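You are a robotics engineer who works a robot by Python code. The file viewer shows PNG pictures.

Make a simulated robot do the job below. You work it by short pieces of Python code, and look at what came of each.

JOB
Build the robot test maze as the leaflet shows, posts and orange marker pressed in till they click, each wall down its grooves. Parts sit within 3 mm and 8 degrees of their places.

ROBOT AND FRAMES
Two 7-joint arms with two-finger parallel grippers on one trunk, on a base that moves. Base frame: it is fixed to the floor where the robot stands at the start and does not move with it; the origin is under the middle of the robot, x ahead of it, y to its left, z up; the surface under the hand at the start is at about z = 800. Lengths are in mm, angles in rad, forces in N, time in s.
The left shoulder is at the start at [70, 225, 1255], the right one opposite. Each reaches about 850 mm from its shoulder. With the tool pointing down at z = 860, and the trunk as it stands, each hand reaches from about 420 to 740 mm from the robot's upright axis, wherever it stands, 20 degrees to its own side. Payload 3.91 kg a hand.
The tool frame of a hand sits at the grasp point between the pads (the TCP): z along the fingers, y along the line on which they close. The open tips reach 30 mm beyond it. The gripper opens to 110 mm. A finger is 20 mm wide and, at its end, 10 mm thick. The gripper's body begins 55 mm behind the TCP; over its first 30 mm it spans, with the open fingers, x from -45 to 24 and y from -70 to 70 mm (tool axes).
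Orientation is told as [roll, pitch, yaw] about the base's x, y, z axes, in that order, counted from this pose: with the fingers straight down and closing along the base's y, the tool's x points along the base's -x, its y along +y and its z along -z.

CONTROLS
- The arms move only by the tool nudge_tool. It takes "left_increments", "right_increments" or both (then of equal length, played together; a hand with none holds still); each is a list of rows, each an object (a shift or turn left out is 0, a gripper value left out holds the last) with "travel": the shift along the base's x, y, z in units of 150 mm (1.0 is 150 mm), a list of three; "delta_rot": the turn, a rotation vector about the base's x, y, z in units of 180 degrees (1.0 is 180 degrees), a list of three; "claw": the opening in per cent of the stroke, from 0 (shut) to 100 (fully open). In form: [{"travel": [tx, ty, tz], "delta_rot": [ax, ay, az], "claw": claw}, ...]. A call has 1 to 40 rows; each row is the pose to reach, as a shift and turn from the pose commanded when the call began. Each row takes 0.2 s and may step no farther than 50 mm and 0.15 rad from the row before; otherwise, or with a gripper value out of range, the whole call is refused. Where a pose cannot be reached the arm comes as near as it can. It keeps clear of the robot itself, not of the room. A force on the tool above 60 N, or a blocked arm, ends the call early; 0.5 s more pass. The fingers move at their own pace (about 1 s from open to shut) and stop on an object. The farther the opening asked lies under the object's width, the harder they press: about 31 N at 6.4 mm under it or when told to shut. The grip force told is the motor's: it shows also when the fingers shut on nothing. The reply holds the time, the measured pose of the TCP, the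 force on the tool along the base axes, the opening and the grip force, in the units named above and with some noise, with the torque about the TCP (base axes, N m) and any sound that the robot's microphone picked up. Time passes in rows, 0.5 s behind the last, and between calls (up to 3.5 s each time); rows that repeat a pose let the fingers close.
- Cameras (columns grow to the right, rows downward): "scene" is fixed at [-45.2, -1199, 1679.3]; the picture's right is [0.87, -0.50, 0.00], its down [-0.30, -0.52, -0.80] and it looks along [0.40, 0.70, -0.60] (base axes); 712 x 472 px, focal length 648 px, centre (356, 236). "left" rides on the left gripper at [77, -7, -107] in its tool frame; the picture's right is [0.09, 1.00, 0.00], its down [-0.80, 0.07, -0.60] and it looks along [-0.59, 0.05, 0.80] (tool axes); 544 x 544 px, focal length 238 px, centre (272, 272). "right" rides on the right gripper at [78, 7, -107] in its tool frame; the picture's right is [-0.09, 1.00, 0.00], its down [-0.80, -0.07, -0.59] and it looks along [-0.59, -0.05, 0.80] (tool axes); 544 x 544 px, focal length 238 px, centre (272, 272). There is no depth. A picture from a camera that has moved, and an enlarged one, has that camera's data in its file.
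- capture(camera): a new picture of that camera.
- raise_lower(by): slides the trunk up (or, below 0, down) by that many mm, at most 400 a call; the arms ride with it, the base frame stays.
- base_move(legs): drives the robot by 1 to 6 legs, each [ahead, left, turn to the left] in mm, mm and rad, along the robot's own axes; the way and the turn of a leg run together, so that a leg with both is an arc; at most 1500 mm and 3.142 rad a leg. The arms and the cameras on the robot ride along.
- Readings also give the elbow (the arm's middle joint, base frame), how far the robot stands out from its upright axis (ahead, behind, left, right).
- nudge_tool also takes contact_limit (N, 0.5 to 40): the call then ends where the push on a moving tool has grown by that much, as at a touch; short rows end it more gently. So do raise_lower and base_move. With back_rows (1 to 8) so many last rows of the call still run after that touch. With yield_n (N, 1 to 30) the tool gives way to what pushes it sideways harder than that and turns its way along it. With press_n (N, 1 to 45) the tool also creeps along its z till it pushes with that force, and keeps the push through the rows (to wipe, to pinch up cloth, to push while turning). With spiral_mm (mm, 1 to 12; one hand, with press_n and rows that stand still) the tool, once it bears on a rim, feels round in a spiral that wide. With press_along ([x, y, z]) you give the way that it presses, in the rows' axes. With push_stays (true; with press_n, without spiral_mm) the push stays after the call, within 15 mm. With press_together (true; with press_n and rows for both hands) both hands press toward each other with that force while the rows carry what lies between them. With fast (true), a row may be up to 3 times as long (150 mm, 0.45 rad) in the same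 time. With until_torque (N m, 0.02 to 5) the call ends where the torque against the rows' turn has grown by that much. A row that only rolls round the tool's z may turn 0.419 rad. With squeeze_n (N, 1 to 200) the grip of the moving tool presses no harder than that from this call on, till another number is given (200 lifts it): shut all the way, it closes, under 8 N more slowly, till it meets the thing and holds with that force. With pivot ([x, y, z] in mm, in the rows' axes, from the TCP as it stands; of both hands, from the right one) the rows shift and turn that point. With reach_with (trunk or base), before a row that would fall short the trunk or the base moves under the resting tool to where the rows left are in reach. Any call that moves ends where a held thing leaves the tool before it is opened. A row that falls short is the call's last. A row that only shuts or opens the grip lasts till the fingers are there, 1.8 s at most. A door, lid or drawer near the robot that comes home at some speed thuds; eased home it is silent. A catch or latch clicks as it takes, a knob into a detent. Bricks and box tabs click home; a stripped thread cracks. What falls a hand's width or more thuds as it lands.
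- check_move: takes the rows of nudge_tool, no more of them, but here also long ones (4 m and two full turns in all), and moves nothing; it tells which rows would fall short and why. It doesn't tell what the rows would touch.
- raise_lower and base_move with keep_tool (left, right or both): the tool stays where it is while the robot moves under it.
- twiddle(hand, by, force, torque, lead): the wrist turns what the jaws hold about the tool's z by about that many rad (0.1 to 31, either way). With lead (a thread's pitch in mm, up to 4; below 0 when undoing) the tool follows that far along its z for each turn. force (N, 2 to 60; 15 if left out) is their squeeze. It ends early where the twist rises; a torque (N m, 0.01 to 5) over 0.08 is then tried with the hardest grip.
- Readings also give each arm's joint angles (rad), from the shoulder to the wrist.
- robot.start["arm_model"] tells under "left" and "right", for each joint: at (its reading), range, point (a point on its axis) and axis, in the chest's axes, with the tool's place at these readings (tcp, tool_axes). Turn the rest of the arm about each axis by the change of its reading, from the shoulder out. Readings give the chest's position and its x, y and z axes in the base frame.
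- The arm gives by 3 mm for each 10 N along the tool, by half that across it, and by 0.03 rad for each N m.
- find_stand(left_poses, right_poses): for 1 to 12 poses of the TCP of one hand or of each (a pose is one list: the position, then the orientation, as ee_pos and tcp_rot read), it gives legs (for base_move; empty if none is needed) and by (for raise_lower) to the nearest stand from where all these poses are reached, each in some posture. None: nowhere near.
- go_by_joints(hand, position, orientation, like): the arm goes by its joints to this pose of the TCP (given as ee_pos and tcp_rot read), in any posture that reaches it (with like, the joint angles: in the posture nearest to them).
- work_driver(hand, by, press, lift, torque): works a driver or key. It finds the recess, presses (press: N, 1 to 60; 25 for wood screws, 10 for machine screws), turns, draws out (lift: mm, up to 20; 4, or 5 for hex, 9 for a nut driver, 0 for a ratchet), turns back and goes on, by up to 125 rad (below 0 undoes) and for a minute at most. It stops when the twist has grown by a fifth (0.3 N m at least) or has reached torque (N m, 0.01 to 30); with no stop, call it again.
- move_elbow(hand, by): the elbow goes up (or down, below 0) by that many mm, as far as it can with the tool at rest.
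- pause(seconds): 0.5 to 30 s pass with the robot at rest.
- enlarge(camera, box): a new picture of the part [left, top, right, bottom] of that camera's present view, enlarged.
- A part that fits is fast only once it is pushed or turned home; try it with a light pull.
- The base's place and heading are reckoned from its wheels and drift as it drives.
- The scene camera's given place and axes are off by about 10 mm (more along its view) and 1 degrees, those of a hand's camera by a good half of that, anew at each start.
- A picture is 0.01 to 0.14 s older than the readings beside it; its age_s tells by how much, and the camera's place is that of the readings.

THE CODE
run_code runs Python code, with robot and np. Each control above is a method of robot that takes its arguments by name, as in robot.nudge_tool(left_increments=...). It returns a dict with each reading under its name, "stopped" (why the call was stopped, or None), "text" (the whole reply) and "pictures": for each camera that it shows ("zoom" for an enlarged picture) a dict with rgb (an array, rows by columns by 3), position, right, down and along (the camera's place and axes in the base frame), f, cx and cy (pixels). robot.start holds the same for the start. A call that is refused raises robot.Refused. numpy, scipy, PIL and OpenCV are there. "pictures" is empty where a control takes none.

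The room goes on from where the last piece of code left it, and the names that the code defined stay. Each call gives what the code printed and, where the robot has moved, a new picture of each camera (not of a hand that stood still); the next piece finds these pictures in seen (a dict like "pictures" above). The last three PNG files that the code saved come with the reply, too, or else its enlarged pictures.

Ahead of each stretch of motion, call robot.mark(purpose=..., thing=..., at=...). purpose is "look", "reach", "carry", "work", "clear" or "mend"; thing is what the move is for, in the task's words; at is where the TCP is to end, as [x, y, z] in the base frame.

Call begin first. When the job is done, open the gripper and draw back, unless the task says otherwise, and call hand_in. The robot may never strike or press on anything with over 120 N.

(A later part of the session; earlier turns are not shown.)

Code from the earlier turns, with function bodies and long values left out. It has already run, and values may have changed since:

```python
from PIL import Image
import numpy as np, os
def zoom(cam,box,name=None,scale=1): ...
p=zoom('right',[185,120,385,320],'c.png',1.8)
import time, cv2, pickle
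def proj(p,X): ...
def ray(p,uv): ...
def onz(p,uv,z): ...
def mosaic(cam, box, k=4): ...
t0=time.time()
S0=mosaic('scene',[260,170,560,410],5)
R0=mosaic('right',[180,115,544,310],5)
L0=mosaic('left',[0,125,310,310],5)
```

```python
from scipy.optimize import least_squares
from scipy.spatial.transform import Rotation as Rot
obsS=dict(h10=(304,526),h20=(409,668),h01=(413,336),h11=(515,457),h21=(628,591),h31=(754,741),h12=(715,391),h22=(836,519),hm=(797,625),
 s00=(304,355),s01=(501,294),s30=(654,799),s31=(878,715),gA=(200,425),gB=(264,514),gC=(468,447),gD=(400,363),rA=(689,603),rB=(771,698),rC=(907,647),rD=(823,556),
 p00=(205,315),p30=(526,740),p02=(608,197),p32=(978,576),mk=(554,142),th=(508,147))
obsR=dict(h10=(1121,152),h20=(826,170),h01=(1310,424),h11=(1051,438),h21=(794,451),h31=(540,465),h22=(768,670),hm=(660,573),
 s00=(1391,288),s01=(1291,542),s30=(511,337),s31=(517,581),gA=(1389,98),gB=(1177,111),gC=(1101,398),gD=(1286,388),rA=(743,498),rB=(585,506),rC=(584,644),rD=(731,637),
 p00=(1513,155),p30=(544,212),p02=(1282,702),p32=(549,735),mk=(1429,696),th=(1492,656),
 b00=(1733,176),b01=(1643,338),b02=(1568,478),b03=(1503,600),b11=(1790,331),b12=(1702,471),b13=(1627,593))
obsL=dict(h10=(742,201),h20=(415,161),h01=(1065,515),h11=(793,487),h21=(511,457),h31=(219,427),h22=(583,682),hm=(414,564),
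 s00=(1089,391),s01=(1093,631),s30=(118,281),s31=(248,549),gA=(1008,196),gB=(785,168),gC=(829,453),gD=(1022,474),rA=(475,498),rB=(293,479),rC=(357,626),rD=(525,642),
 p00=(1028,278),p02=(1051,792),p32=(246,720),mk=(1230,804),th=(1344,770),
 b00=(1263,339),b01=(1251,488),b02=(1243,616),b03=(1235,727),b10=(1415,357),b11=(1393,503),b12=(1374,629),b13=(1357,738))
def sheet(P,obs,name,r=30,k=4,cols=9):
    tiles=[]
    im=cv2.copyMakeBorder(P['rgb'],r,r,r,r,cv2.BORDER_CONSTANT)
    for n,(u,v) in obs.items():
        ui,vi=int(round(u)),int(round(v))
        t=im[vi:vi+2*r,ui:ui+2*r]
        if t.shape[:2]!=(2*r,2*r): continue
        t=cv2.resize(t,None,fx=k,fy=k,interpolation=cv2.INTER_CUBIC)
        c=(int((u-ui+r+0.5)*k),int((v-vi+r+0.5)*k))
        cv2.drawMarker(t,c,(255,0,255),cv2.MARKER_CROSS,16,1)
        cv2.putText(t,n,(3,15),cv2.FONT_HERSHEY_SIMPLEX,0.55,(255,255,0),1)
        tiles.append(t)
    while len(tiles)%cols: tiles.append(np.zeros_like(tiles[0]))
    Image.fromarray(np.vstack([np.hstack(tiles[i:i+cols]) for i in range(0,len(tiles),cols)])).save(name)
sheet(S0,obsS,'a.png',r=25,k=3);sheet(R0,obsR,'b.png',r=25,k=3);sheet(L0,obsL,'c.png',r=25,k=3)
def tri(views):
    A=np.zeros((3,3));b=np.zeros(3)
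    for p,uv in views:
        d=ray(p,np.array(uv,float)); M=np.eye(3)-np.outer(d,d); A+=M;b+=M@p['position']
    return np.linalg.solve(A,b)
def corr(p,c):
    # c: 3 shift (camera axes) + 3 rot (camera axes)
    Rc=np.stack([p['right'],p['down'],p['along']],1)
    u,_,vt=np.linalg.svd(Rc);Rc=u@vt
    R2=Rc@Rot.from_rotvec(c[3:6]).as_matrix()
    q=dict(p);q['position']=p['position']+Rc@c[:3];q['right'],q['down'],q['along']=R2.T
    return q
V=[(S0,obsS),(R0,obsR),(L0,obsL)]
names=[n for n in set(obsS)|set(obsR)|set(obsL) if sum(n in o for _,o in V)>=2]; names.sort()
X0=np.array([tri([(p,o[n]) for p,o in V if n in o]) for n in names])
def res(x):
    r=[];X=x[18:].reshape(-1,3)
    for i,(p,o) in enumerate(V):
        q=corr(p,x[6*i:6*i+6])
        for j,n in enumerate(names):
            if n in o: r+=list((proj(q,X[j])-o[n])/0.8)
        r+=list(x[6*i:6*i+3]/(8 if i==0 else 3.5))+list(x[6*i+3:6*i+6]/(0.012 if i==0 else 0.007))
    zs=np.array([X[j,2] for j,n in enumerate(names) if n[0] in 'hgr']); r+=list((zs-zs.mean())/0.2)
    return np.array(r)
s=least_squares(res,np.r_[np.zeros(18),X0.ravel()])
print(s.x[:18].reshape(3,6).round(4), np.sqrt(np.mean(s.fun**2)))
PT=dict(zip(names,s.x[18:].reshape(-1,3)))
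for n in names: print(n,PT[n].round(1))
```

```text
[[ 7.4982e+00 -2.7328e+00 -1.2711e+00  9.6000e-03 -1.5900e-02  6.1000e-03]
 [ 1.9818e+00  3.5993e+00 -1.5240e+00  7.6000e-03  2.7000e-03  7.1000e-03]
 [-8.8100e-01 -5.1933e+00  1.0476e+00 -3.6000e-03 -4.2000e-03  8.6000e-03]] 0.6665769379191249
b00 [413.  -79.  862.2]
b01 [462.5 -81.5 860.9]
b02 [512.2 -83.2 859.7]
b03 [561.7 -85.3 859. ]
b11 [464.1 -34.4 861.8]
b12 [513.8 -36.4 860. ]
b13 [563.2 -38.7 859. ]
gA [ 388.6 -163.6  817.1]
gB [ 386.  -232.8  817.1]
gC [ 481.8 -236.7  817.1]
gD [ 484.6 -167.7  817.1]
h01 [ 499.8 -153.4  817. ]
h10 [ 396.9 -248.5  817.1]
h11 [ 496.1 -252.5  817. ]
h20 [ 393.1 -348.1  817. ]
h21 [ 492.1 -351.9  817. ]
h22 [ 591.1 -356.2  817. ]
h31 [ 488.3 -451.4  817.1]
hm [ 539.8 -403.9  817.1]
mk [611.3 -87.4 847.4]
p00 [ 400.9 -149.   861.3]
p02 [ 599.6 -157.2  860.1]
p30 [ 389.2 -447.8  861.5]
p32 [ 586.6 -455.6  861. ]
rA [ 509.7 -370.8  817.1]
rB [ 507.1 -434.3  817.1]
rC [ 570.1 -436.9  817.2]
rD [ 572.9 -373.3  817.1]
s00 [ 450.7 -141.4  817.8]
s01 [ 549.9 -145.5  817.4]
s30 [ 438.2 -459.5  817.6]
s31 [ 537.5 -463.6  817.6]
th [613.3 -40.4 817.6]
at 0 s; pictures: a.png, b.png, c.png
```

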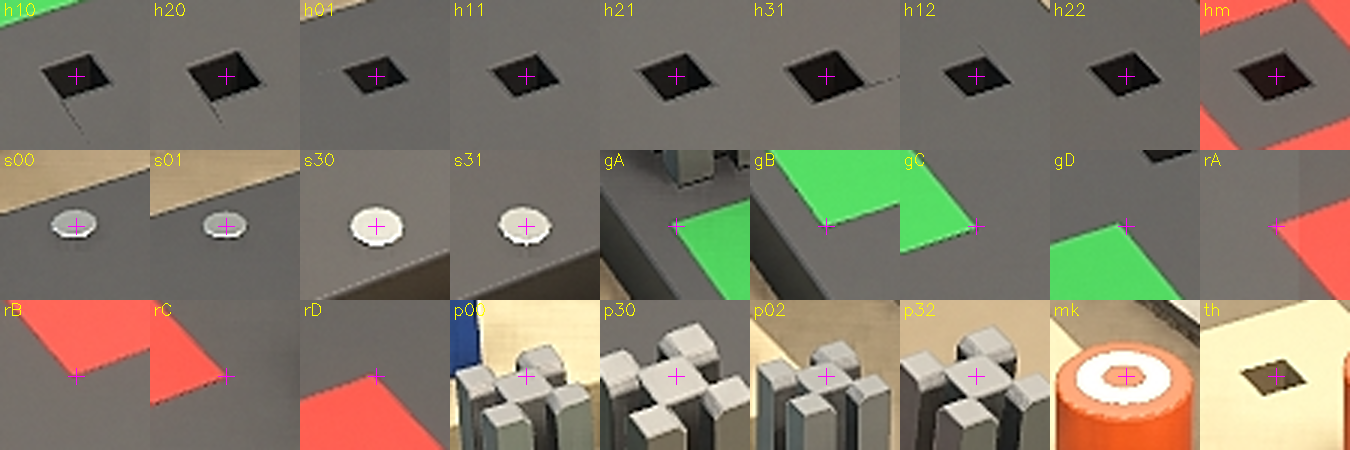

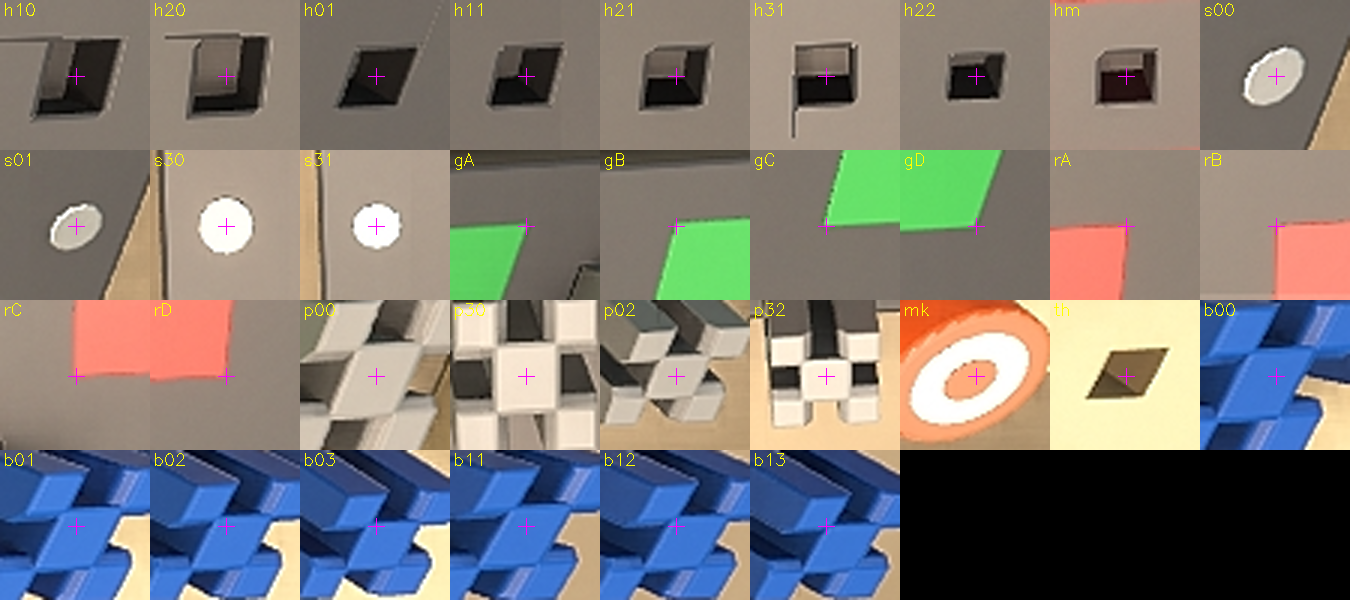

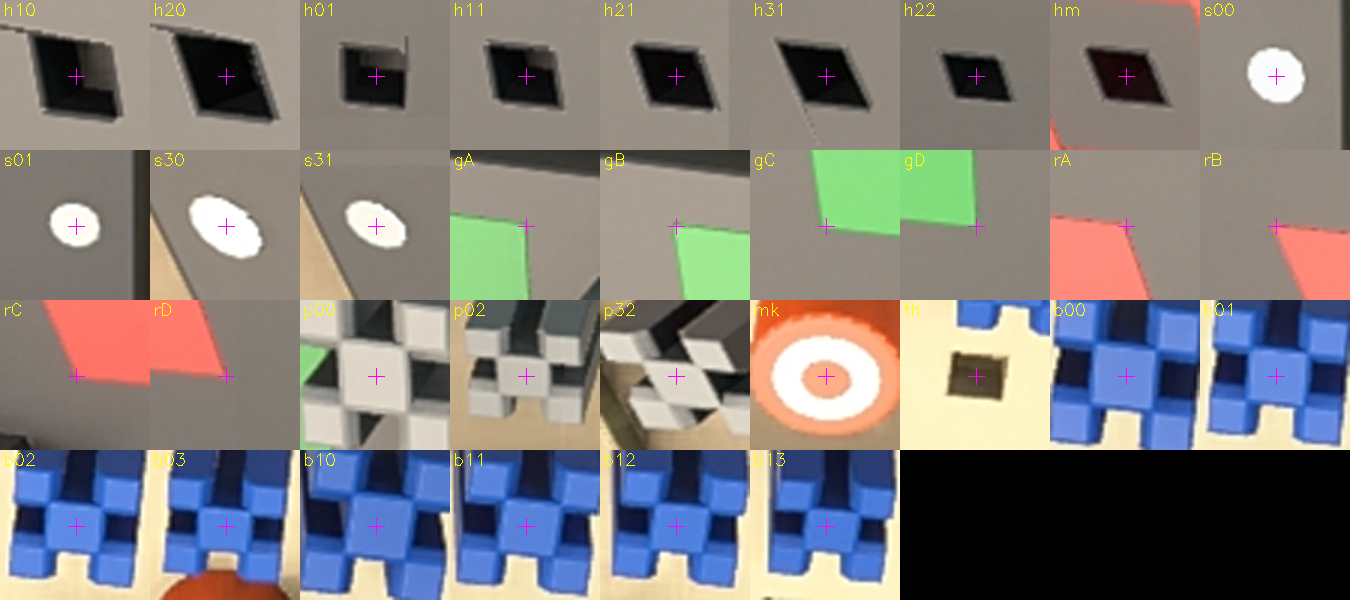

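```python
# plate model: origin = node (0,0); u along +x (rows), v along -y (cols)
def plate_xy(pl,c,r):
    x0,y0,z0,th=pl
    a=np.array([np.cos(th),np.sin(th)]);b=np.array([np.sin(th),-np.cos(th)])
    return np.r_[np.array([x0,y0])+100*r*a+100*c*b,z0]
grid={f'h{c}{r}':(c,r) for c,r in [(1,0),(2,0),(0,1),(1,1),(2,1),(3,1),(1,2),(2,2)]}; grid['hm']=(2.5,1.5)
free=[n for n in names if n not in grid]
def res(x):
    r=[];pl=x[18:22];X=dict(zip(free,x[22:].reshape(-1,3)))
    for n,g in grid.items(): X[n]=plate_xy(pl,*g)
    for i,(p,o) in enumerate(V):
        q=corr(p,x[6*i:6*i+6])
        for n in o:
            if n in X: r+=list((proj(q,X[n])-o[n])/0.8)
        r+=list(x[6*i:6*i+3]/(8 if i==0 else 3.5))+list(x[6*i+3:6*i+6]/(0.012 if i==0 else 0.007))
    r+=[(X[n][2]-pl[2])/0.2 for n in free if n[0] in 'gr']
    return np.array(r)
s=least_squares(res,np.r_[s.x[:18],401,-149,816,-0.04,np.array([PT[n] for n in free]).ravel()])
print(s.x[:18].reshape(3,6).round(4), np.sqrt(np.mean(s.fun**2)),s.x[18:22])
cov=np.linalg.inv(s.jac.T@s.jac); print('sd',np.sqrt(np.diag(cov))[:22].round(4))
PL=s.x[18:22].copy(); CC=dict(scene=s.x[0:6].copy(),right=s.x[6:12].copy(),left=s.x[12:18].copy())
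PT=dict(zip(free,s.x[22:].reshape(-1,3)))
def toplate(X,pl=None):
    pl=PL if pl is None else pl
    th=pl[3];d=np.asarray(X)-pl[:3]
    return np.stack([d[...,0]*np.cos(th)+d[...,1]*np.sin(th),-d[...,0]*np.sin(th)+d[...,1]*np.cos(th),d[...,2]],-1)
for n in free: print(n,PT[n].round(1),toplate(PT[n]).round(1))
Sc,Rc_,Lc=corr(S0,CC['scene']),corr(R0,CC['right']),corr(L0,CC['left'])
def ortho(P,z,xr,yr,k=5,pl=None):
    # top view in plate frame, x up, y left
    pl=PL if pl is None else pl
    xs=np.arange(xr[1],xr[0],-1/k);ys=np.arange(yr[1],yr[0],-1/k)
    Y,X=np.meshgrid(ys,xs);th=pl[3]
    W=np.stack([pl[0]+X*np.cos(th)-Y*np.sin(th),pl[1]+X*np.sin(th)+Y*np.cos(th),np.full_like(X,pl[2]+z)],-1)
    uv=proj(P,W).astype(np.float32)
    return cv2.remap(P['rgb'],uv[...,0],uv[...,1],cv2.INTER_CUBIC)
def gridon(im,xr,yr,k,step=10):
    im=im.copy()
    for x in np.arange(np.ceil(xr[0]/step)*step,xr[1],step):
        v=int(round((xr[1]-x)*k)); im[v:v+1,:]=(im[v:v+1,:]*0.6+np.array([0,255,255])*0.4); cv2.putText(im,str(int(x)),(0,v),cv2.FONT_HERSHEY_SIMPLEX,0.4,(0,0,0),1)
    for y in np.arange(np.ceil(yr[0]/step)*step,yr[1],step):
        u=int(round((yr[1]-y)*k)); im[:,u:u+1]=(im[:,u:u+1]*0.6+np.array([0,255,255])*0.4); cv2.putText(im,str(int(y)),(u,10),cv2.FONT_HERSHEY_SIMPLEX,0.35,(0,0,0),1)
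    return im
xr=(-30,240);yr=(-20,150)
Image.fromarray(gridon(ortho(Lc,45,xr,yr),xr,yr,5)).save('a.png')
xr=(-30,330);yr=(-480,-280)
Image.fromarray(np.hstack([gridon(ortho(P,35,xr,yr,4),xr,yr,4) for P in (Rc_,Sc)])).save('b.png')
```

```text
[[ 6.9369e+00 -1.3428e+00 -7.1984e+00  1.0100e-02 -1.4100e-02  4.2000e-03]
 [ 1.8681e+00  3.0176e+00 -8.9110e-01  3.5000e-03  2.6000e-03  7.0000e-03]
 [ 3.0100e-02 -4.3104e+00  1.2155e+00 -4.3000e-03 -1.1000e-03  8.4000e-03]] 0.7150828365568117 [ 4.02888932e+02 -1.47920661e+02  8.14042275e+02 -3.87581140e-02]
sd [4.3312e+00 2.9494e+00 2.6825e+00 1.5000e-03 3.2000e-03 2.6000e-03
 2.4213e+00 2.4535e+00 2.4100e+00 2.1000e-03 2.7000e-03 3.2000e-03
 2.4293e+00 2.5863e+00 2.4844e+00 1.8000e-03 2.6000e-03 3.1000e-03
 2.5958e+00 2.4717e+00 2.4163e+00 3.9000e-03]
b00 [415.1 -77.1 859.2] [ 9.4 71.3 45.2]
b01 [465.  -79.5 858. ] [59.4 70.8 44. ]
b02 [515.  -81.1 856.9] [109.5  71.1  42.9]
b03 [564.9 -83.1 856.3] [159.4  71.   42.3]
b11 [466.7 -31.9 858.7] [ 59.2 118.4  44.7]
b12 [516.7 -33.9 857.1] [109.3 118.4  43.1]
b13 [566.5 -36.1 856.2] [159.2 118.1  42.2]
gA [ 390.7 -162.3  814.1] [-11.6 -14.8   0. ]
gB [ 388. -232.  814.] [-11.6 -84.6   0. ]
gC [ 484.5 -235.7  814.1] [ 85.  -84.5   0. ]
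gD [ 487.4 -166.2  814.1] [ 85.1 -15.    0. ]
mk [615.  -85.1 844.7] [209.5  71.   30.6]
p00 [ 402.9 -147.6  858.5] [-0.   0.3 44.5]
p02 [ 603.1 -155.5  857.6] [2.003e+02 2.000e-01 4.350e+01]
p30 [ 391.2 -447.9  858.6] [  -0.  -300.2   44.6]
p32 [ 590.2 -455.8  858.3] [ 199.1 -300.4   44.2]
rA [ 512.7 -370.5  814. ] [ 118.4 -218.1   -0. ]
rB [ 510.2 -434.4  814. ] [ 118.3 -282.1   -0. ]
rC [ 573.7 -436.9  814.2] [ 1.819e+02 -2.822e+02  1.000e-01]
rD [ 576.5 -373.   814.1] [ 182.2 -218.2    0. ]
s00 [ 453.2 -139.8  814.7] [49.9 10.1  0.6]
s01 [ 553.2 -143.7  814.4] [150.   10.    0.4]
s30 [ 440.8 -459.7  814.5] [  50.  -310.1    0.5]
s31 [ 540.9 -463.8  814.5] [ 150.1 -310.3    0.4]
th [617.3 -37.6 814.4] [210.  118.5   0.4]
at 0 s; pictures: a.png, b.png
```

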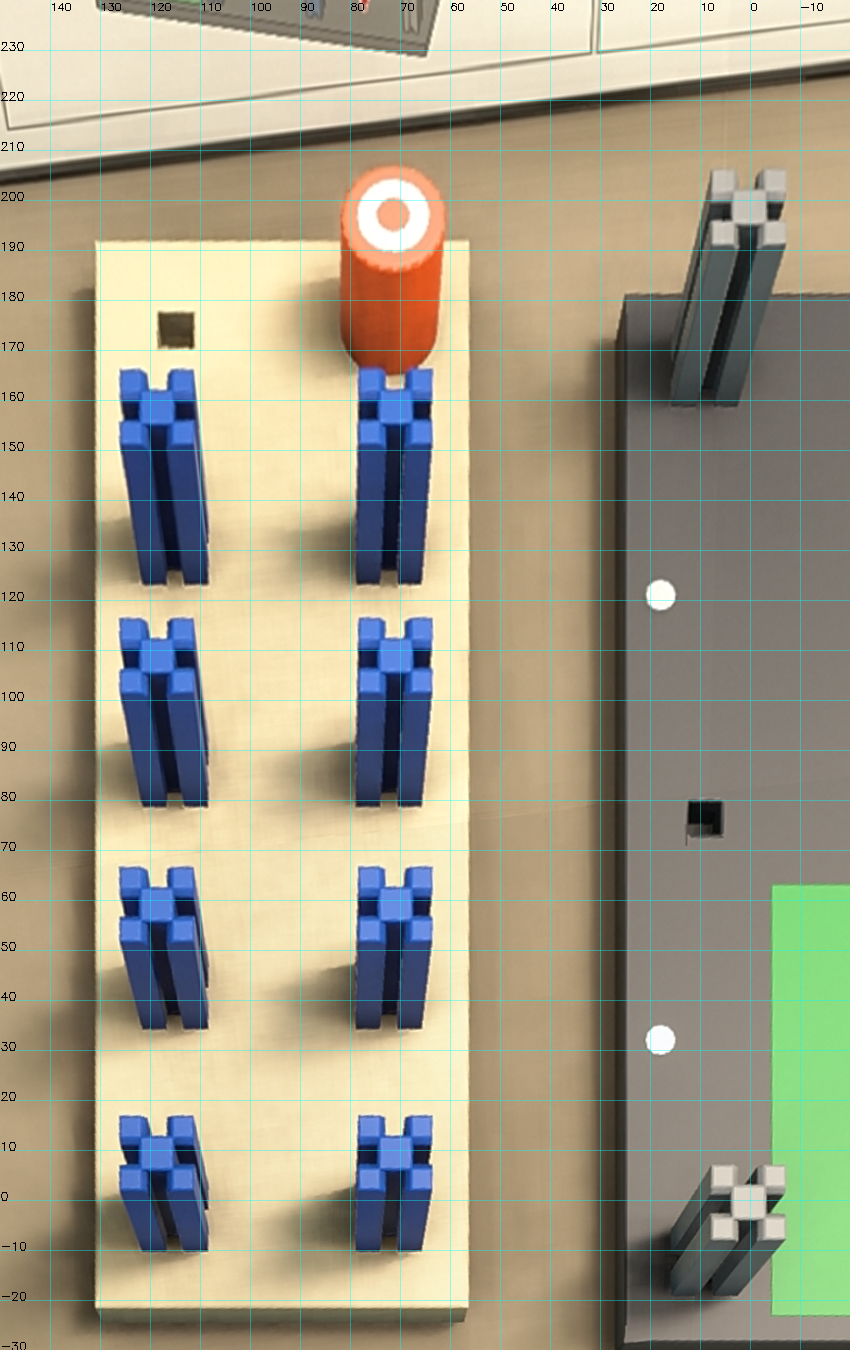

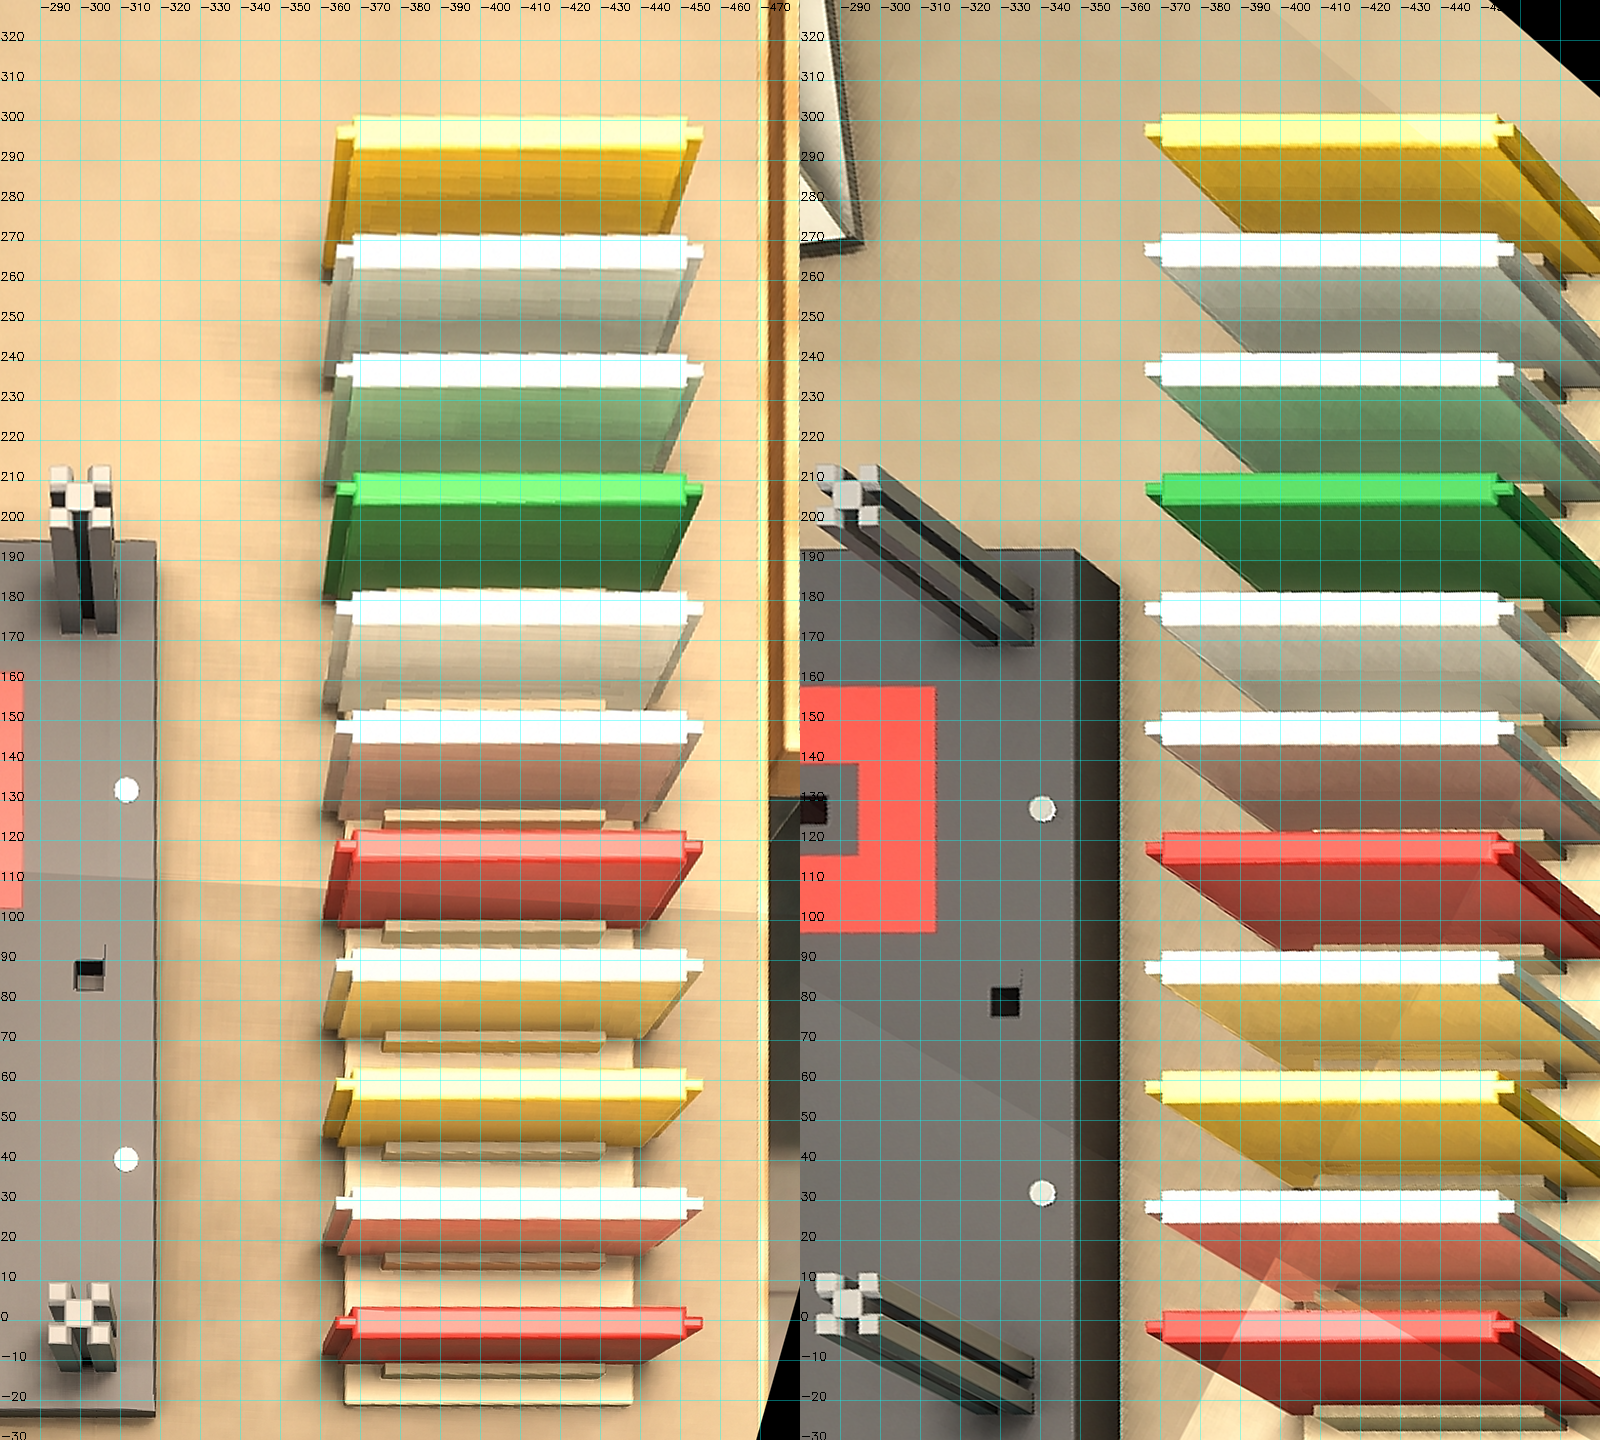

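```python
def fromplate(v,pl=None):
    pl=PL if pl is None else pl
    v=np.asarray(v,float);th=pl[3]
    return np.stack([pl[0]+v[...,0]*np.cos(th)-v[...,1]*np.sin(th),pl[1]+v[...,0]*np.sin(th)+v[...,1]*np.cos(th),pl[2]+v[...,2]],-1)
th=PL[3]
def pose(v,yaw): return list(fromplate(v).round(1))+[0,0,float(yaw+th)]
postposes=[pose((10,71,45),0),pose((160,118,45),0),pose((210,71,35),0),pose((210,71,110),0),pose((0,-100,45),0),pose((0,-200,45),0),pose((0,-200,120),0),pose((100,-300,45),0),pose((200,-200,45),0),pose((200,-200,120),0),pose((150,-250,35),0)]
postposes=[[float(a) for a in p] for p in postposes]
print('L posts',robot.find_stand(left_poses=postposes)['text'])
print('R posts',robot.find_stand(right_poses=postposes)['text'])
for sg in (1,-1):
    wp=[pose((0,-410,35),sg*np.pi/2),pose((300,-410,35),sg*np.pi/2),pose((300,-410,110),sg*np.pi/2),pose((200,-50,45),sg*np.pi/2),pose((200,-50,110),sg*np.pi/2),pose((0,-150,45),sg*np.pi/2),pose((0,-250,45),sg*np.pi/2),pose((0,-250,110),sg*np.pi/2),pose((50,0,45),0),pose((150,0,110),0),pose((50,-300,45),0)]
    wp=[[float(a) for a in p] for p in wp]
    print(sg,'R walls',robot.find_stand(right_poses=wp)['text'])
    print(sg,'both',robot.find_stand(left_poses=postposes,right_poses=wp)['text'])
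zoom('scene',[335,140,425,235],'a.png',1.6)
zoom('scene',[225,50,315,145],'b.png',1.6)
```

```text
L posts legs: [[150.0, -225.0, 0.0], [0.0, 0.0, -0.262]]
by: 0.0
R posts legs: [[75.0, 0.0, 0.0]]
by: 0.0
1 R walls legs: [[225.0, -150.0, 0.0]]
by: 100.0
1 both legs: [[300.0, -300.0, 0.0]]
by: 100.0
-1 R walls legs: [[300.0, -75.0, 0.0]]
by: 100.0
-1 both legs: [[300.0, -300.0, 0.0]]
by: 100.0
at 0 s; pictures: scene, a.png, b.png
```

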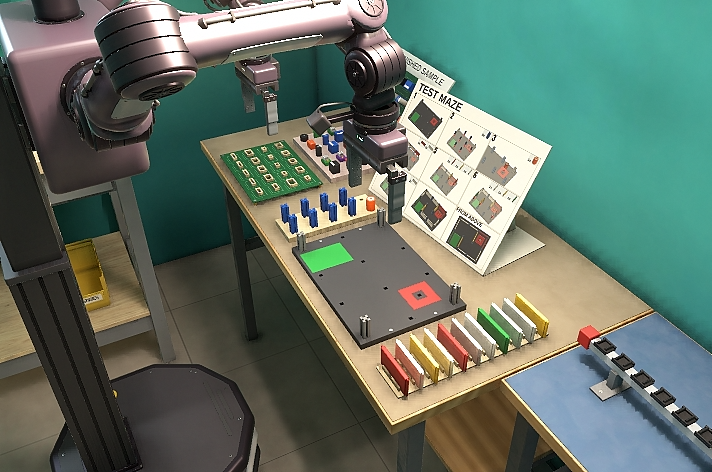

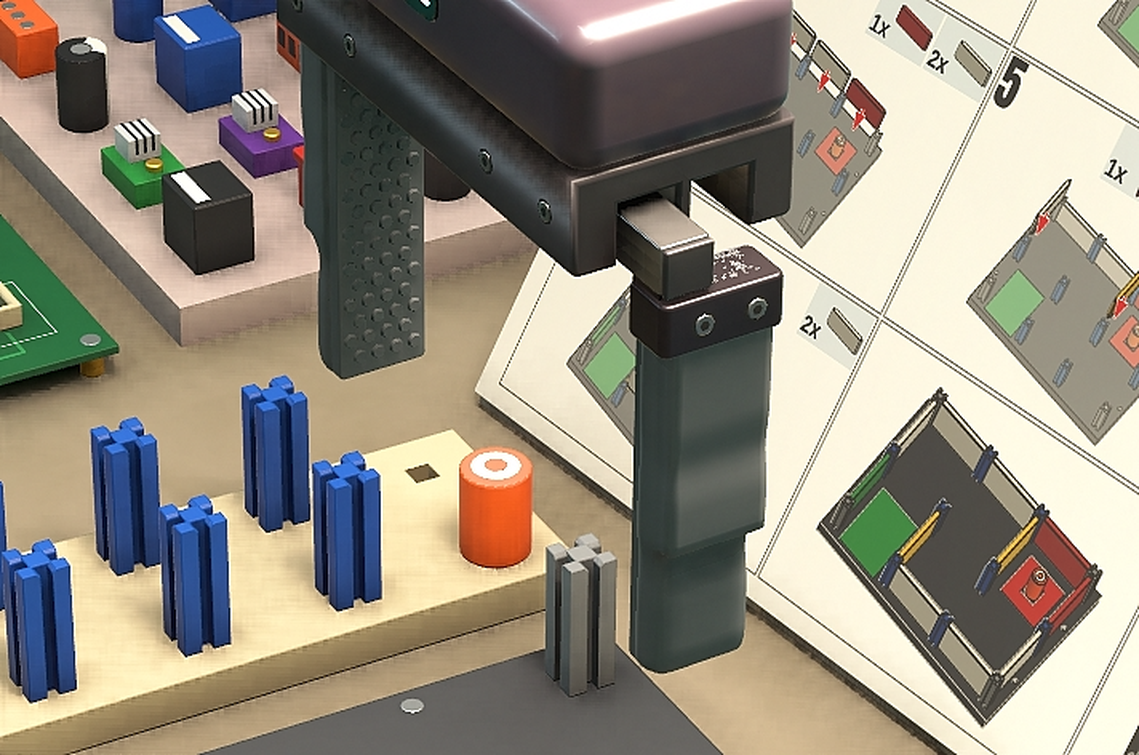

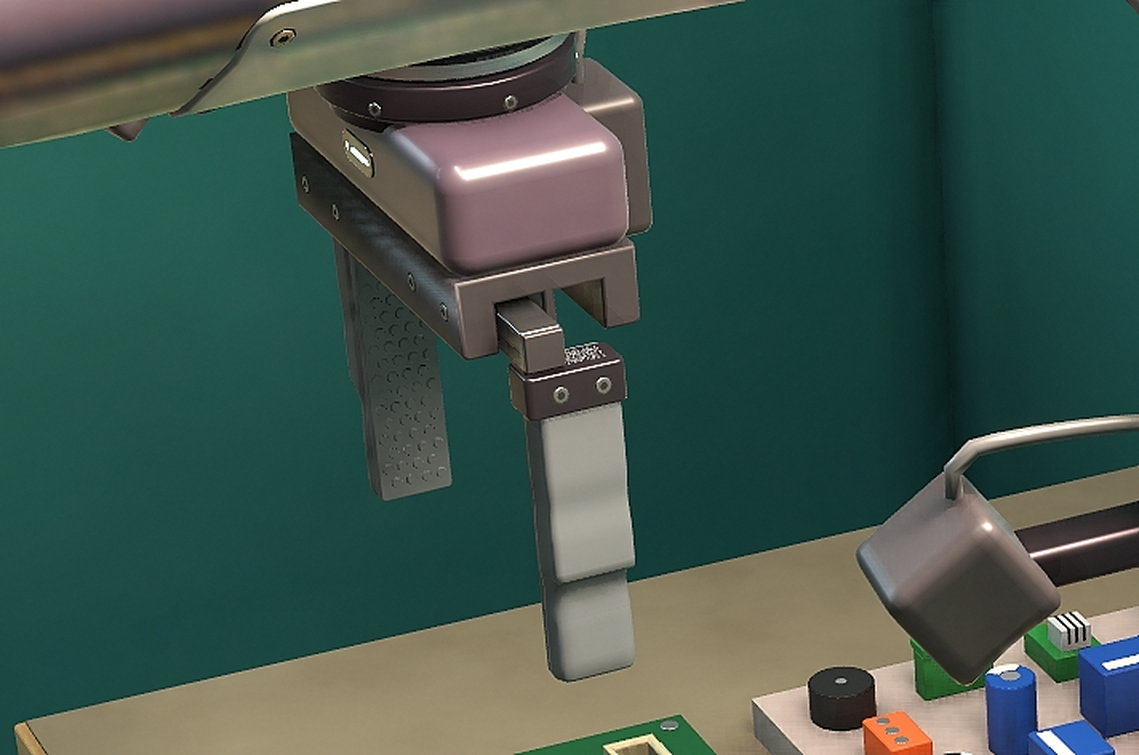

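```python
AM=robot.start['arm_model']
def fk(hand,q,full=False):
    m=AM[hand];R=np.eye(3);t=np.zeros(3);pts=[];axs=[]
    for i in range(7):
        p=np.array(m['point'][i]);a=np.array(m['axis'][i]);a=a/np.linalg.norm(a)
        pts.append(R@p+t);axs.append(R@a)
        Ri=Rot.from_rotvec(a*(q[i]-m['at'][i])).as_matrix()
        t=t+R@(p-Ri@p);R=R@Ri
    T=R@np.array(m['tcp'])+t;A=R@np.array(m['tool_axes']).T
    return (T,A,np.array(pts),np.array(axs)) if full else (T,A)
RD=np.diag([-1.,1,-1])
def toolR(rpy): return Rot.from_euler('xyz',rpy).as_matrix()@RD
def ik(hand,P,Rt,q0,it=60,wm=1.0):
    rg=np.array(AM[hand]['range']);mid=rg.mean(1);half=(rg[:,1]-rg[:,0])/2
    q=np.array(q0,float)
    for k in range(it):
        T,A,pts,axs=fk(hand,q,True)
        e=np.r_[(P-T)/300,Rot.from_matrix(Rt@A.T).as_rotvec()]
        J=np.vstack([np.cross(axs,T-pts).T/300,axs.T])
        fr=np.ones(7,bool)
        for _ in range(3):
            Jf=J*fr;Ji=Jf.T@np.linalg.inv(Jf@Jf.T+1e-4*np.eye(6))
            g=-((q-mid)/half)**7*0.3*wm*fr*(k<it-8)
            dq=Ji@e+(np.eye(7)-Ji@Jf)@g
            bad=((q+dq>rg[:,1])|(q+dq<rg[:,0]))&fr&((q>rg[:,1]-1e-3)|(q<rg[:,0]+1e-3))
            if not bad.any():break
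            fr&=~bad
        dq*=min(1,0.3/(np.abs(dq).max()+1e-9))
        q=np.clip(q+dq,rg[:,0],rg[:,1])
    T,A=fk(hand,q)
    err=np.linalg.norm(P-T)+300*np.linalg.norm(Rot.from_matrix(Rt@A.T).as_rotvec())
    return q,err,np.min(np.minimum(q-rg[:,0],rg[:,1]-q))
qR=robot.start['right_joint angles'];qL=robot.start['left_joint angles']
for hand,q0 in (('right',qR),('left',qL)):
  for dz in (-350,-400,-300,-250):
    print(hand,'TCP rel. chest z',dz)
    for x in (250,300,350,400,450,500,550,600,650,700):
        line=f'{x}: '
        for y in (-500,-400,-300,-200,-100,0,100,200):
            yy=y if hand=='right' else -y
            q,e,m=ik(hand,np.array([x,yy,dz]),toolR([0,0,0]),q0,it=40)
            line+=f'{m:5.2f} ' if e<1 else '  --  '
        print(line)
    if hand=='left':break
```

```text
right TCP rel. chest z -350
250:  0.47  0.22  0.08  0.00   --    --    --    --  
300:  0.53  0.35  0.19  0.05   --    --    --    --  
350:  0.48  0.49  0.29  0.06   --    --    --    --  
400:  0.43  0.35  0.20  0.02   --    --    --    --  
450:  0.23  0.21  0.11  0.00   --    --    --    --  
500:  0.07  0.08  0.02   --    --    --    --    --  
550:   --   0.00   --    --    --    --    --    --  
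600:   --    --    --    --    --    --    --    --  
650:   --    --    --    --    --    --    --    --  
700:   --    --    --    --    --    --    --    --  
right TCP rel. chest z -400
250:  0.55  0.32  0.20   --    --    --    --    --  
300:  0.56  0.41  0.17  0.00   --    --    --    --  
350:  0.28  0.30  0.11   --    --    --    --    --  
400:  0.21  0.16  0.05   --    --    --    --    --  
450:  0.05  0.05  0.00   --    --    --    --    --  
500:   --   0.00   --    --    --    --    --    --  
550:   --    --    --    --    --    --    --    --  
600:   --    --    --    --    --    --    --    --  
650:   --    --    --    --    --    --    --    --  
700:   --    --    --    --    --    --    --    --  
right TCP rel. chest z -300
250:  0.40  0.14   --    --    --    --    --    --  
300:  0.49  0.27  0.11  0.01   --    --    --    --  
350:  0.49  0.42  0.27  0.10   --    --    --    --  
400:  0.50  0.48  0.34  0.14   --    --    --    --  
450:  0.39  0.36  0.24  0.07   --    --    --    --  
500:  0.21  0.21  0.13  0.00   --    --    --    --  
550:  0.04  0.07  0.03   --    --    --    --    --  
600:   --    --    --    --    --    --    --    --  
650:   --    --    --    --    --    --    --    --  
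700:   --    --    --    --    --    --    --    --  
right TCP rel. chest z -250
250:  0.36  0.08   --    --    --    --    --    --  
300:  0.44  0.22  0.05  0.00   --    --    --    --  
350:  0.45  0.37  0.23  0.08   --    --    --    --  
400:  0.45  0.41  0.36  0.17   --    --    --    --  
450:  0.39  0.36  0.26  0.10   --    --    --    --  
500:  0.27  0.25  0.16  0.01   --    --    --    --  
550:  0.13  0.12  0.05   --    --    --    --    --  
600:   --    --    --    --    --    --    --    --  
650:   --    --    --    --    --    --    --    --  
700:   --    --    --    --    --    --    --    --  
left TCP rel. chest z -350
250:   --    --    --    --   0.13  0.34  0.14   --  
300:   --    --    --    --   0.01  0.24  0.16   --  
350:   --    --    --    --   0.00  0.14  0.15   --  
400:   --    --    --    --    --   0.07  0.11   --  
450:   --    --    --    --    --   0.01  0.06   --  
500:   --    --    --    --    --    --   0.00   --  
550:   --    --    --    --    --    --    --    --  
600:   --    --    --    --    --    --    --    --  
650:   --    --    --    --    --    --    --    --  
700:   --    --    --    --    --    --    --    --
at 0 s; pictures: none, as the robot has not moved
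```

```python
def rodr(a,t):
    # batched rotation about fixed axis a by angles t
    K=np.array([[0,-a[2],a[1]],[a[2],0,-a[0]],[-a[1],a[0],0]])
    return np.eye(3)+np.sin(t)[:,None,None]*K+(1-np.cos(t))[:,None,None]*(K@K)
def fkb(hand,Q):
    m=AM[hand];N=len(Q);R=np.tile(np.eye(3),(N,1,1));t=np.zeros((N,3));pts=[];axs=[]
    for i in range(7):
        p=np.array(m['point'][i]);a=np.array(m['axis'][i]);a=a/np.linalg.norm(a)
        pts.append(R@p+t);axs.append(R@a)
        Ri=rodr(a,Q[:,i]-m['at'][i])
        t=t+np.einsum('nij,nj->ni',R,p-Ri@p);R=R@Ri
    return R@np.array(m['tcp'])+t,R@np.array(m['tool_axes']).T,np.stack(pts,1),np.stack(axs,1)
def ikb(hand,P,Q0,marg=0.0,it=60):
    # position + tool z down only (joint 7 free)
    rg=np.array(AM[hand]['range'])+np.array([marg,-marg]);Q=np.clip(Q0.copy(),rg[:,0],rg[:,1])
    for k in range(it):
        T,A,pts,axs=fkb(hand,Q);z=A[:,:,2]
        e=np.c_[(P-T)/300,np.array([0,0,-1.])-z]
        J=np.concatenate([np.cross(axs,T[:,None]-pts)/300,np.cross(axs,z[:,None])],2).transpose(0,2,1)
        fr=np.ones_like(Q);fr[:,6]=0
        for _ in range(3):
            Jf=J*fr[:,None]
            dq=np.einsum('nji,nj->ni',Jf,np.linalg.solve(Jf@Jf.transpose(0,2,1)+1e-3*np.eye(6),e[...,None])[...,0])
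            fr=fr*~(((Q>=rg[:,1]-1e-6)&(dq>0))|((Q<=rg[:,0]+1e-6)&(dq<0)))
        dq*=np.minimum(1,0.3/(np.abs(dq).max(1)+1e-9))[:,None]
        Q=np.clip(Q+dq,rg[:,0],rg[:,1])
    T,A,_,_=fkb(hand,Q)
    return Q,np.linalg.norm(P-T,axis=1)+300*np.linalg.norm(A[:,:,2]-[0,0,-1],axis=1)
xs=np.arange(200,751,50);ys=np.arange(-650,251,50)
rng=np.random.default_rng(0)
seeds=[np.array(qR),np.array([2.135,-0.115,1.691,1.808,1.379,0.529,0]),np.array([2.135,0.115,1.691,1.808,-1.379,0.529,0]),np.array([1.0,1.5,0.8,1.5,-1.0,0.6,0]),np.array([1.5,1.0,1.5,1.5,-1.0,0.6,0]),np.array([1.5,1.0,-1.5,1.5,-1.0,0.6,0])]
for dz in (-500,-400,-300,-200):
    G=np.array([[x,y,dz] for x in xs for y in ys],float)
    best=np.full(len(G),-1.0);bq=np.zeros((len(G),7))
    for mg in (0,0.1,0.2,0.3):
        for sd in seeds:
            Q,e=ikb('right',G,np.tile(sd,(len(G),1)),mg,it=40)
            ok=(e<1)&(best<mg);best[ok]=mg;bq[ok]=Q[ok]
    print('dz',dz,'   y:',ys)
    for i,x in enumerate(xs): print(x,' '.join(' - ' if b<0 else f'{b:.1f}' for b in best.reshape(len(xs),-1)[i]))
```

```text
dz -500    y: [-650 -600 -550 -500 -450 -400 -350 -300 -250 -200 -150 -100  -50    0
   50  100  150  200  250]
200 0.3 0.3 0.3 0.3 0.3 0.3 0.3 0.3 0.3 0.3 0.3 0.3 0.3 0.3 0.3 0.3 0.3 0.1 0.0
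250 0.3 0.3 0.3 0.3 0.3 0.3 0.3 0.3 0.3 0.3 0.3 0.3 0.3 0.3 0.3 0.3 0.2 0.1  - 
300 0.3 0.3 0.3 0.3 0.3 0.3 0.3 0.3 0.3 0.3 0.3 0.3 0.3 0.3 0.3 0.3 0.2 0.0  - 
350 0.3 0.3 0.3 0.3 0.3 0.3 0.3 0.3 0.3 0.3 0.3 0.3 0.3 0.3 0.3 0.2 0.1 0.0  - 
400 0.3 0.3 0.3 0.3 0.3 0.3 0.3 0.3 0.3 0.3 0.3 0.3 0.3 0.3 0.3 0.2 0.1  -   - 
450 0.1 0.3 0.3 0.3 0.3 0.3 0.3 0.3 0.3 0.3 0.3 0.3 0.3 0.3 0.3 0.1 0.0  -   - 
500  -  0.1 0.3 0.3 0.3 0.3 0.3 0.3 0.3 0.3 0.3 0.3 0.3 0.3 0.2 0.1  -   -   - 
550  -   -   -  0.2 0.3 0.3 0.3 0.3 0.3 0.3 0.3 0.3 0.3 0.2 0.1  -   -   -   - 
600  -   -   -   -  0.2 0.2 0.3 0.3 0.3 0.3 0.3 0.3 0.2 0.1  -   -   -   -   - 
650  -   -   -   -   -   -   -   -   -   -   -   -   -   -   -   -   -   -   - 
700  -   -   -   -   -   -   -   -   -   -   -   -   -   -   -   -   -   -   - 
750  -   -   -   -   -   -   -   -   -   -   -   -   -   -   -   -   -   -   - 
dz -400    y: [-650 -600 -550 -500 -450 -400 -350 -300 -250 -200 -150 -100  -50    0
   50  100  150  200  250]
200 0.3 0.3 0.3 0.3 0.3 0.2 0.1 0.1 0.0 0.0 0.0 0.1 0.2 0.3 0.2 0.1 0.0  -   - 
250 0.3 0.3 0.3 0.3 0.3 0.3 0.2 0.2 0.1 0.1 0.1 0.2 0.3 0.3 0.3 0.2 0.1  -   - 
300 0.3 0.3 0.3 0.3 0.3 0.3 0.3 0.3 0.2 0.2 0.3 0.3 0.3 0.3 0.3 0.2 0.1  -   - 
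350 0.3 0.3 0.3 0.3 0.3 0.3 0.3 0.3 0.3 0.3 0.3 0.3 0.3 0.3 0.3 0.2 0.1  -   - 
400 0.3 0.3 0.3 0.3 0.3 0.3 0.3 0.3 0.3 0.3 0.3 0.3 0.3 0.3 0.3 0.2 0.1  -   - 
450 0.3 0.3 0.3 0.3 0.3 0.3 0.3 0.3 0.3 0.3 0.3 0.3 0.3 0.3 0.3 0.2 0.0  -   - 
500  -  0.3 0.3 0.3 0.3 0.3 0.3 0.3 0.3 0.3 0.3 0.3 0.3 0.3 0.3 0.1  -   -   - 
550  -   -  0.3 0.3 0.3 0.3 0.3 0.3 0.3 0.3 0.3 0.3 0.3 0.3 0.1 0.0  -   -   - 
600  -   -   -  0.0 0.3 0.3 0.3 0.3 0.3 0.3 0.3 0.3 0.3 0.1 0.1  -   -   -   - 
650  -   -   -   -  0.1 0.1 0.1 0.1 0.2 0.2 0.1 0.1 0.2 0.1  -   -   -   -   - 
700  -   -   -   -   -   -   -   -   -   -   -   -   -   -   -   -   -   -   - 
750  -   -   -   -   -   -   -   -   -   -   -   -   -   -   -   -   -   -   - 
dz -300    y: [-650 -600 -550 -500 -450 -400 -350 -300 -250 -200 -150 -100  -50    0
   50  100  150  200  250]
200 0.3 0.3 0.3 0.3 0.1 0.0  -   -   -   -   -   -  0.0 0.1 0.2 0.1 0.0  -   - 
250 0.3 0.3 0.3 0.3 0.2 0.1 0.0  -   -   -   -  0.0 0.1 0.2 0.3 0.2 0.1  -   - 
300 0.3 0.3 0.3 0.3 0.3 0.2 0.1 0.1 0.0 0.0 0.1 0.1 0.2 0.3 0.3 0.2 0.1  -   - 
350 0.3 0.3 0.3 0.3 0.3 0.3 0.3 0.2 0.2 0.2 0.2 0.3 0.3 0.3 0.3 0.2 0.1  -   - 
400 0.3 0.3 0.3 0.3 0.3 0.3 0.3 0.3 0.2 0.3 0.3 0.3 0.3 0.3 0.3 0.2 0.1  -   - 
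450 0.3 0.3 0.3 0.3 0.3 0.3 0.3 0.2 0.3 0.3 0.3 0.3 0.3 0.3 0.3 0.2 0.0  -   - 
500 0.0 0.3 0.3 0.3 0.3 0.2 0.2 0.3 0.3 0.3 0.3 0.3 0.3 0.3 0.3 0.1  -   -   - 
550  -   -  0.3 0.3 0.3 0.3 0.3 0.3 0.3 0.3 0.3 0.3 0.3 0.3 0.2 0.0  -   -   - 
600  -   -   -  0.1 0.3 0.3 0.2 0.3 0.3 0.3 0.3 0.3 0.3 0.2 0.0  -   -   -   - 
650  -   -   -   -   -   -  0.2 0.2 0.2 0.2 0.2 0.2 0.0  -  0.0  -   -   -   - 
700  -   -   -   -   -   -  0.0 0.0 0.0 0.0 0.3 0.0  -   -   -   -   -   -   - 
750  -   -   -   -   -   -   -   -   -   -   -   -   -   -   -   -   -   -   - 
dz -200    y: [-650 -600 -550 -500 -450 -400 -350 -300 -250 -200 -150 -100  -50    0
   50  100  150  200  250]
200 0.3 0.3 0.3 0.2 0.1  -   -   -   -   -   -   -   -  0.0 0.2 0.2 0.0  -   - 
250 0.3 0.3 0.3 0.3 0.2 0.0  -   -   -   -   -   -  0.0 0.1 0.3 0.2 0.1  -   - 
300 0.3 0.3 0.3 0.3 0.3 0.2 0.1 0.0 0.0 0.0 0.0 0.1 0.2 0.3 0.3 0.3 0.1 0.0  - 
350 0.3 0.3 0.3 0.3 0.3 0.3 0.2 0.2 0.1 0.1 0.2 0.2 0.3 0.3 0.3 0.3 0.1 0.0  - 
400 0.3 0.3 0.3 0.3 0.3 0.3 0.3 0.3 0.2 0.2 0.3 0.3 0.3 0.3 0.3 0.3 0.1  -   - 
450 0.3 0.3 0.3 0.3 0.3 0.3 0.3 0.2 0.2 0.2 0.3 0.3 0.3 0.3 0.3 0.2 0.1  -   - 
500 0.1 0.3 0.3 0.3 0.3 0.2 0.2 0.2 0.2 0.2 0.3 0.3 0.3 0.3 0.3 0.1  -   -   - 
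550  -  0.0 0.2 0.3 0.3 0.3 0.2 0.2 0.2 0.2 0.3 0.3 0.3 0.3 0.2 0.0  -   -   - 
600  -   -   -  0.1 0.2 0.2 0.2 0.2 0.2 0.2 0.2 0.2 0.2 0.2 0.0  -   -   -   - 
650  -   -   -   -   -   -  0.1 0.1 0.1 0.1 0.1 0.1  -   -   -   -   -   -   - 
700  -   -   -   -   -   -   -   -   -   -   -   -   -   -   -   -   -   -   - 
750  -   -   -   -   -   -   -   -   -   -   -   -   -   -   -   -   -   -   -
at 0 s; pictures: none, as the robot has not moved
```

```python
keyv=[(10,71,45),(10,118,45),(10,118,115),(160,118,45),(160,118,115),(210,71,35),(210,71,110),(0,-100,45),(0,-100,115),(0,-200,45),(0,-200,115),(200,-200,45),(200,-200,115),(200,-50,50),(200,-50,115),(0,-250,115),(0,-410,35),(0,-410,115),(300,-410,35),(300,-410,115),(270,-410,115)]
KW=fromplate(np.array(keyv,float))
cands=[(dx,dy,hd,dz) for dx in (50,100,150) for dy in (-50,-100,-150,-200) for hd in (0,-0.2,0.2) for dz in (-50,0,50,100)]
G=[]
for dx,dy,hd,dz in cands:
    Rz=Rot.from_euler('z',hd).as_matrix()
    G.append((KW-[dx+3,dy-2,1255+dz])@Rz)
G=np.concatenate(G);best=np.full(len(G),-1.0);bq=np.zeros((len(G),7));Q=np.tile(np.array(qR),(len(G),1))
for mg in (0,0.05,0.1,0.15,0.2,0.25,0.3,0.35,0.4):
    Q,e=ikb('right',G,Q,mg,it=40 if mg==0 else 20)
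    ok=(e<1);best[ok]=mg;bq[ok]=Q[ok]
B=best.reshape(len(cands),-1);BQ=bq.reshape(len(cands),-1,7)
order=sorted(range(len(cands)),key=lambda i:(-B[i].min(),-B[i].mean()))
for i in order[:15]: print(cands[i],B[i].min(),B[i].mean().round(3))
i=order[0]
for v,b,q in zip(keyv,B[i],BQ[i]): print(v,b,q.round(2),fk('right',q,True)[2][3].round(0))
```

```text
(50, -50, 0.2, -50) -1.0 -0.276
(50, -100, 0.2, -50) -1.0 -0.333
(150, -50, 0.2, 0) -1.0 -0.369
(100, -50, 0.2, -50) -1.0 -0.371
(150, -50, 0.2, 50) -1.0 -0.374
(100, -50, 0.2, 0) -1.0 -0.379
(50, -50, 0.2, 0) -1.0 -0.381
(100, -100, 0.2, 0) -1.0 -0.398
(50, -150, 0.2, -50) -1.0 -0.407
(150, -100, 0.2, 0) -1.0 -0.426
(100, -50, 0.2, 50) -1.0 -0.429
(100, -100, 0.2, -50) -1.0 -0.431
(150, -100, 0.2, 50) -1.0 -0.438
(50, -100, 0.2, 0) -1.0 -0.448
(150, -50, 0.2, -50) -1.0 -0.45
(10, 71, 45) -1.0 [0. 0. 0. 0. 0. 0. 0.] [  87. -223. -299.]
(10, 118, 45) -1.0 [0. 0. 0. 0. 0. 0. 0.] [  87. -223. -299.]
(10, 118, 115) -1.0 [0. 0. 0. 0. 0. 0. 0.] [  87. -223. -299.]
(160, 118, 45) -1.0 [0. 0. 0. 0. 0. 0. 0.] [  87. -223. -299.]
(160, 118, 115) -1.0 [0. 0. 0. 0. 0. 0. 0.] [  87. -223. -299.]
(210, 71, 35) -1.0 [0. 0. 0. 0. 0. 0. 0.] [  87. -223. -299.]
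(210, 71, 110) -1.0 [0. 0. 0. 0. 0. 0. 0.] [  87. -223. -299.]
(0, -100, 45) 0.15 [-0.88  2.18  0.38  2.36 -0.88 -0.12  1.82] [ 214. -464.  100.]
(0, -100, 115) 0.05 [-0.63  2.06  0.45  2.46 -1.12  0.07  1.82] [ 167. -483.  110.]
(0, -200, 45) 0.2 [ 0.21  1.72 -0.65  2.3  -1.14 -0.17  1.82] [  74. -520.   38.]
(0, -200, 115) 0.1 [ 0.38  1.86 -0.58  2.41 -1.25  0.05  1.82] [  53. -512.   78.]
(200, -200, 45) 0.2 [-0.95  2.35  0.25  1.64 -0.7   0.37  1.82] [ 251. -433.  110.]
(200, -200, 115) 0.3 [-0.78  2.27  0.32  1.69 -0.94  0.41  1.82] [ 217. -448.  129.]
(200, -50, 50) 0.0 [-1.12  2.57  0.58  1.64 -0.81  0.33  1.82] [ 305. -376.   99.]
(200, -50, 115) 0.1 [-1.04  2.47  0.73  1.68 -1.05  0.36  1.82] [ 282. -399.  111.]
(0, -250, 115) 0.15 [ 0.53  2.   -0.82  2.35 -1.14  0.1   1.82] [  20. -500.  106.]
(0, -410, 35) 0.4 [ 0.53  2.   -1.26  1.88 -0.82  0.16  1.82] [  17. -503.   97.]
(0, -410, 115) 0.4 [ 0.66  2.14 -1.16  1.96 -1.04  0.26  1.82] [ -18. -485.  121.]
(300, -410, 35) -1.0 [0. 0. 0. 0. 0. 0. 0.] [  87. -223. -299.]
(300, -410, 115) 0.0 [-1.15  2.41 -0.12  0.83 -0.32  1.03  1.82] [ 277. -423.   74.]
(270, -410, 115) 0.15 [-1.    2.38 -0.16  1.02 -0.41  0.92  1.82] [ 257. -432.  101.]
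at 0 s; pictures: none, as the robot has not moved
```

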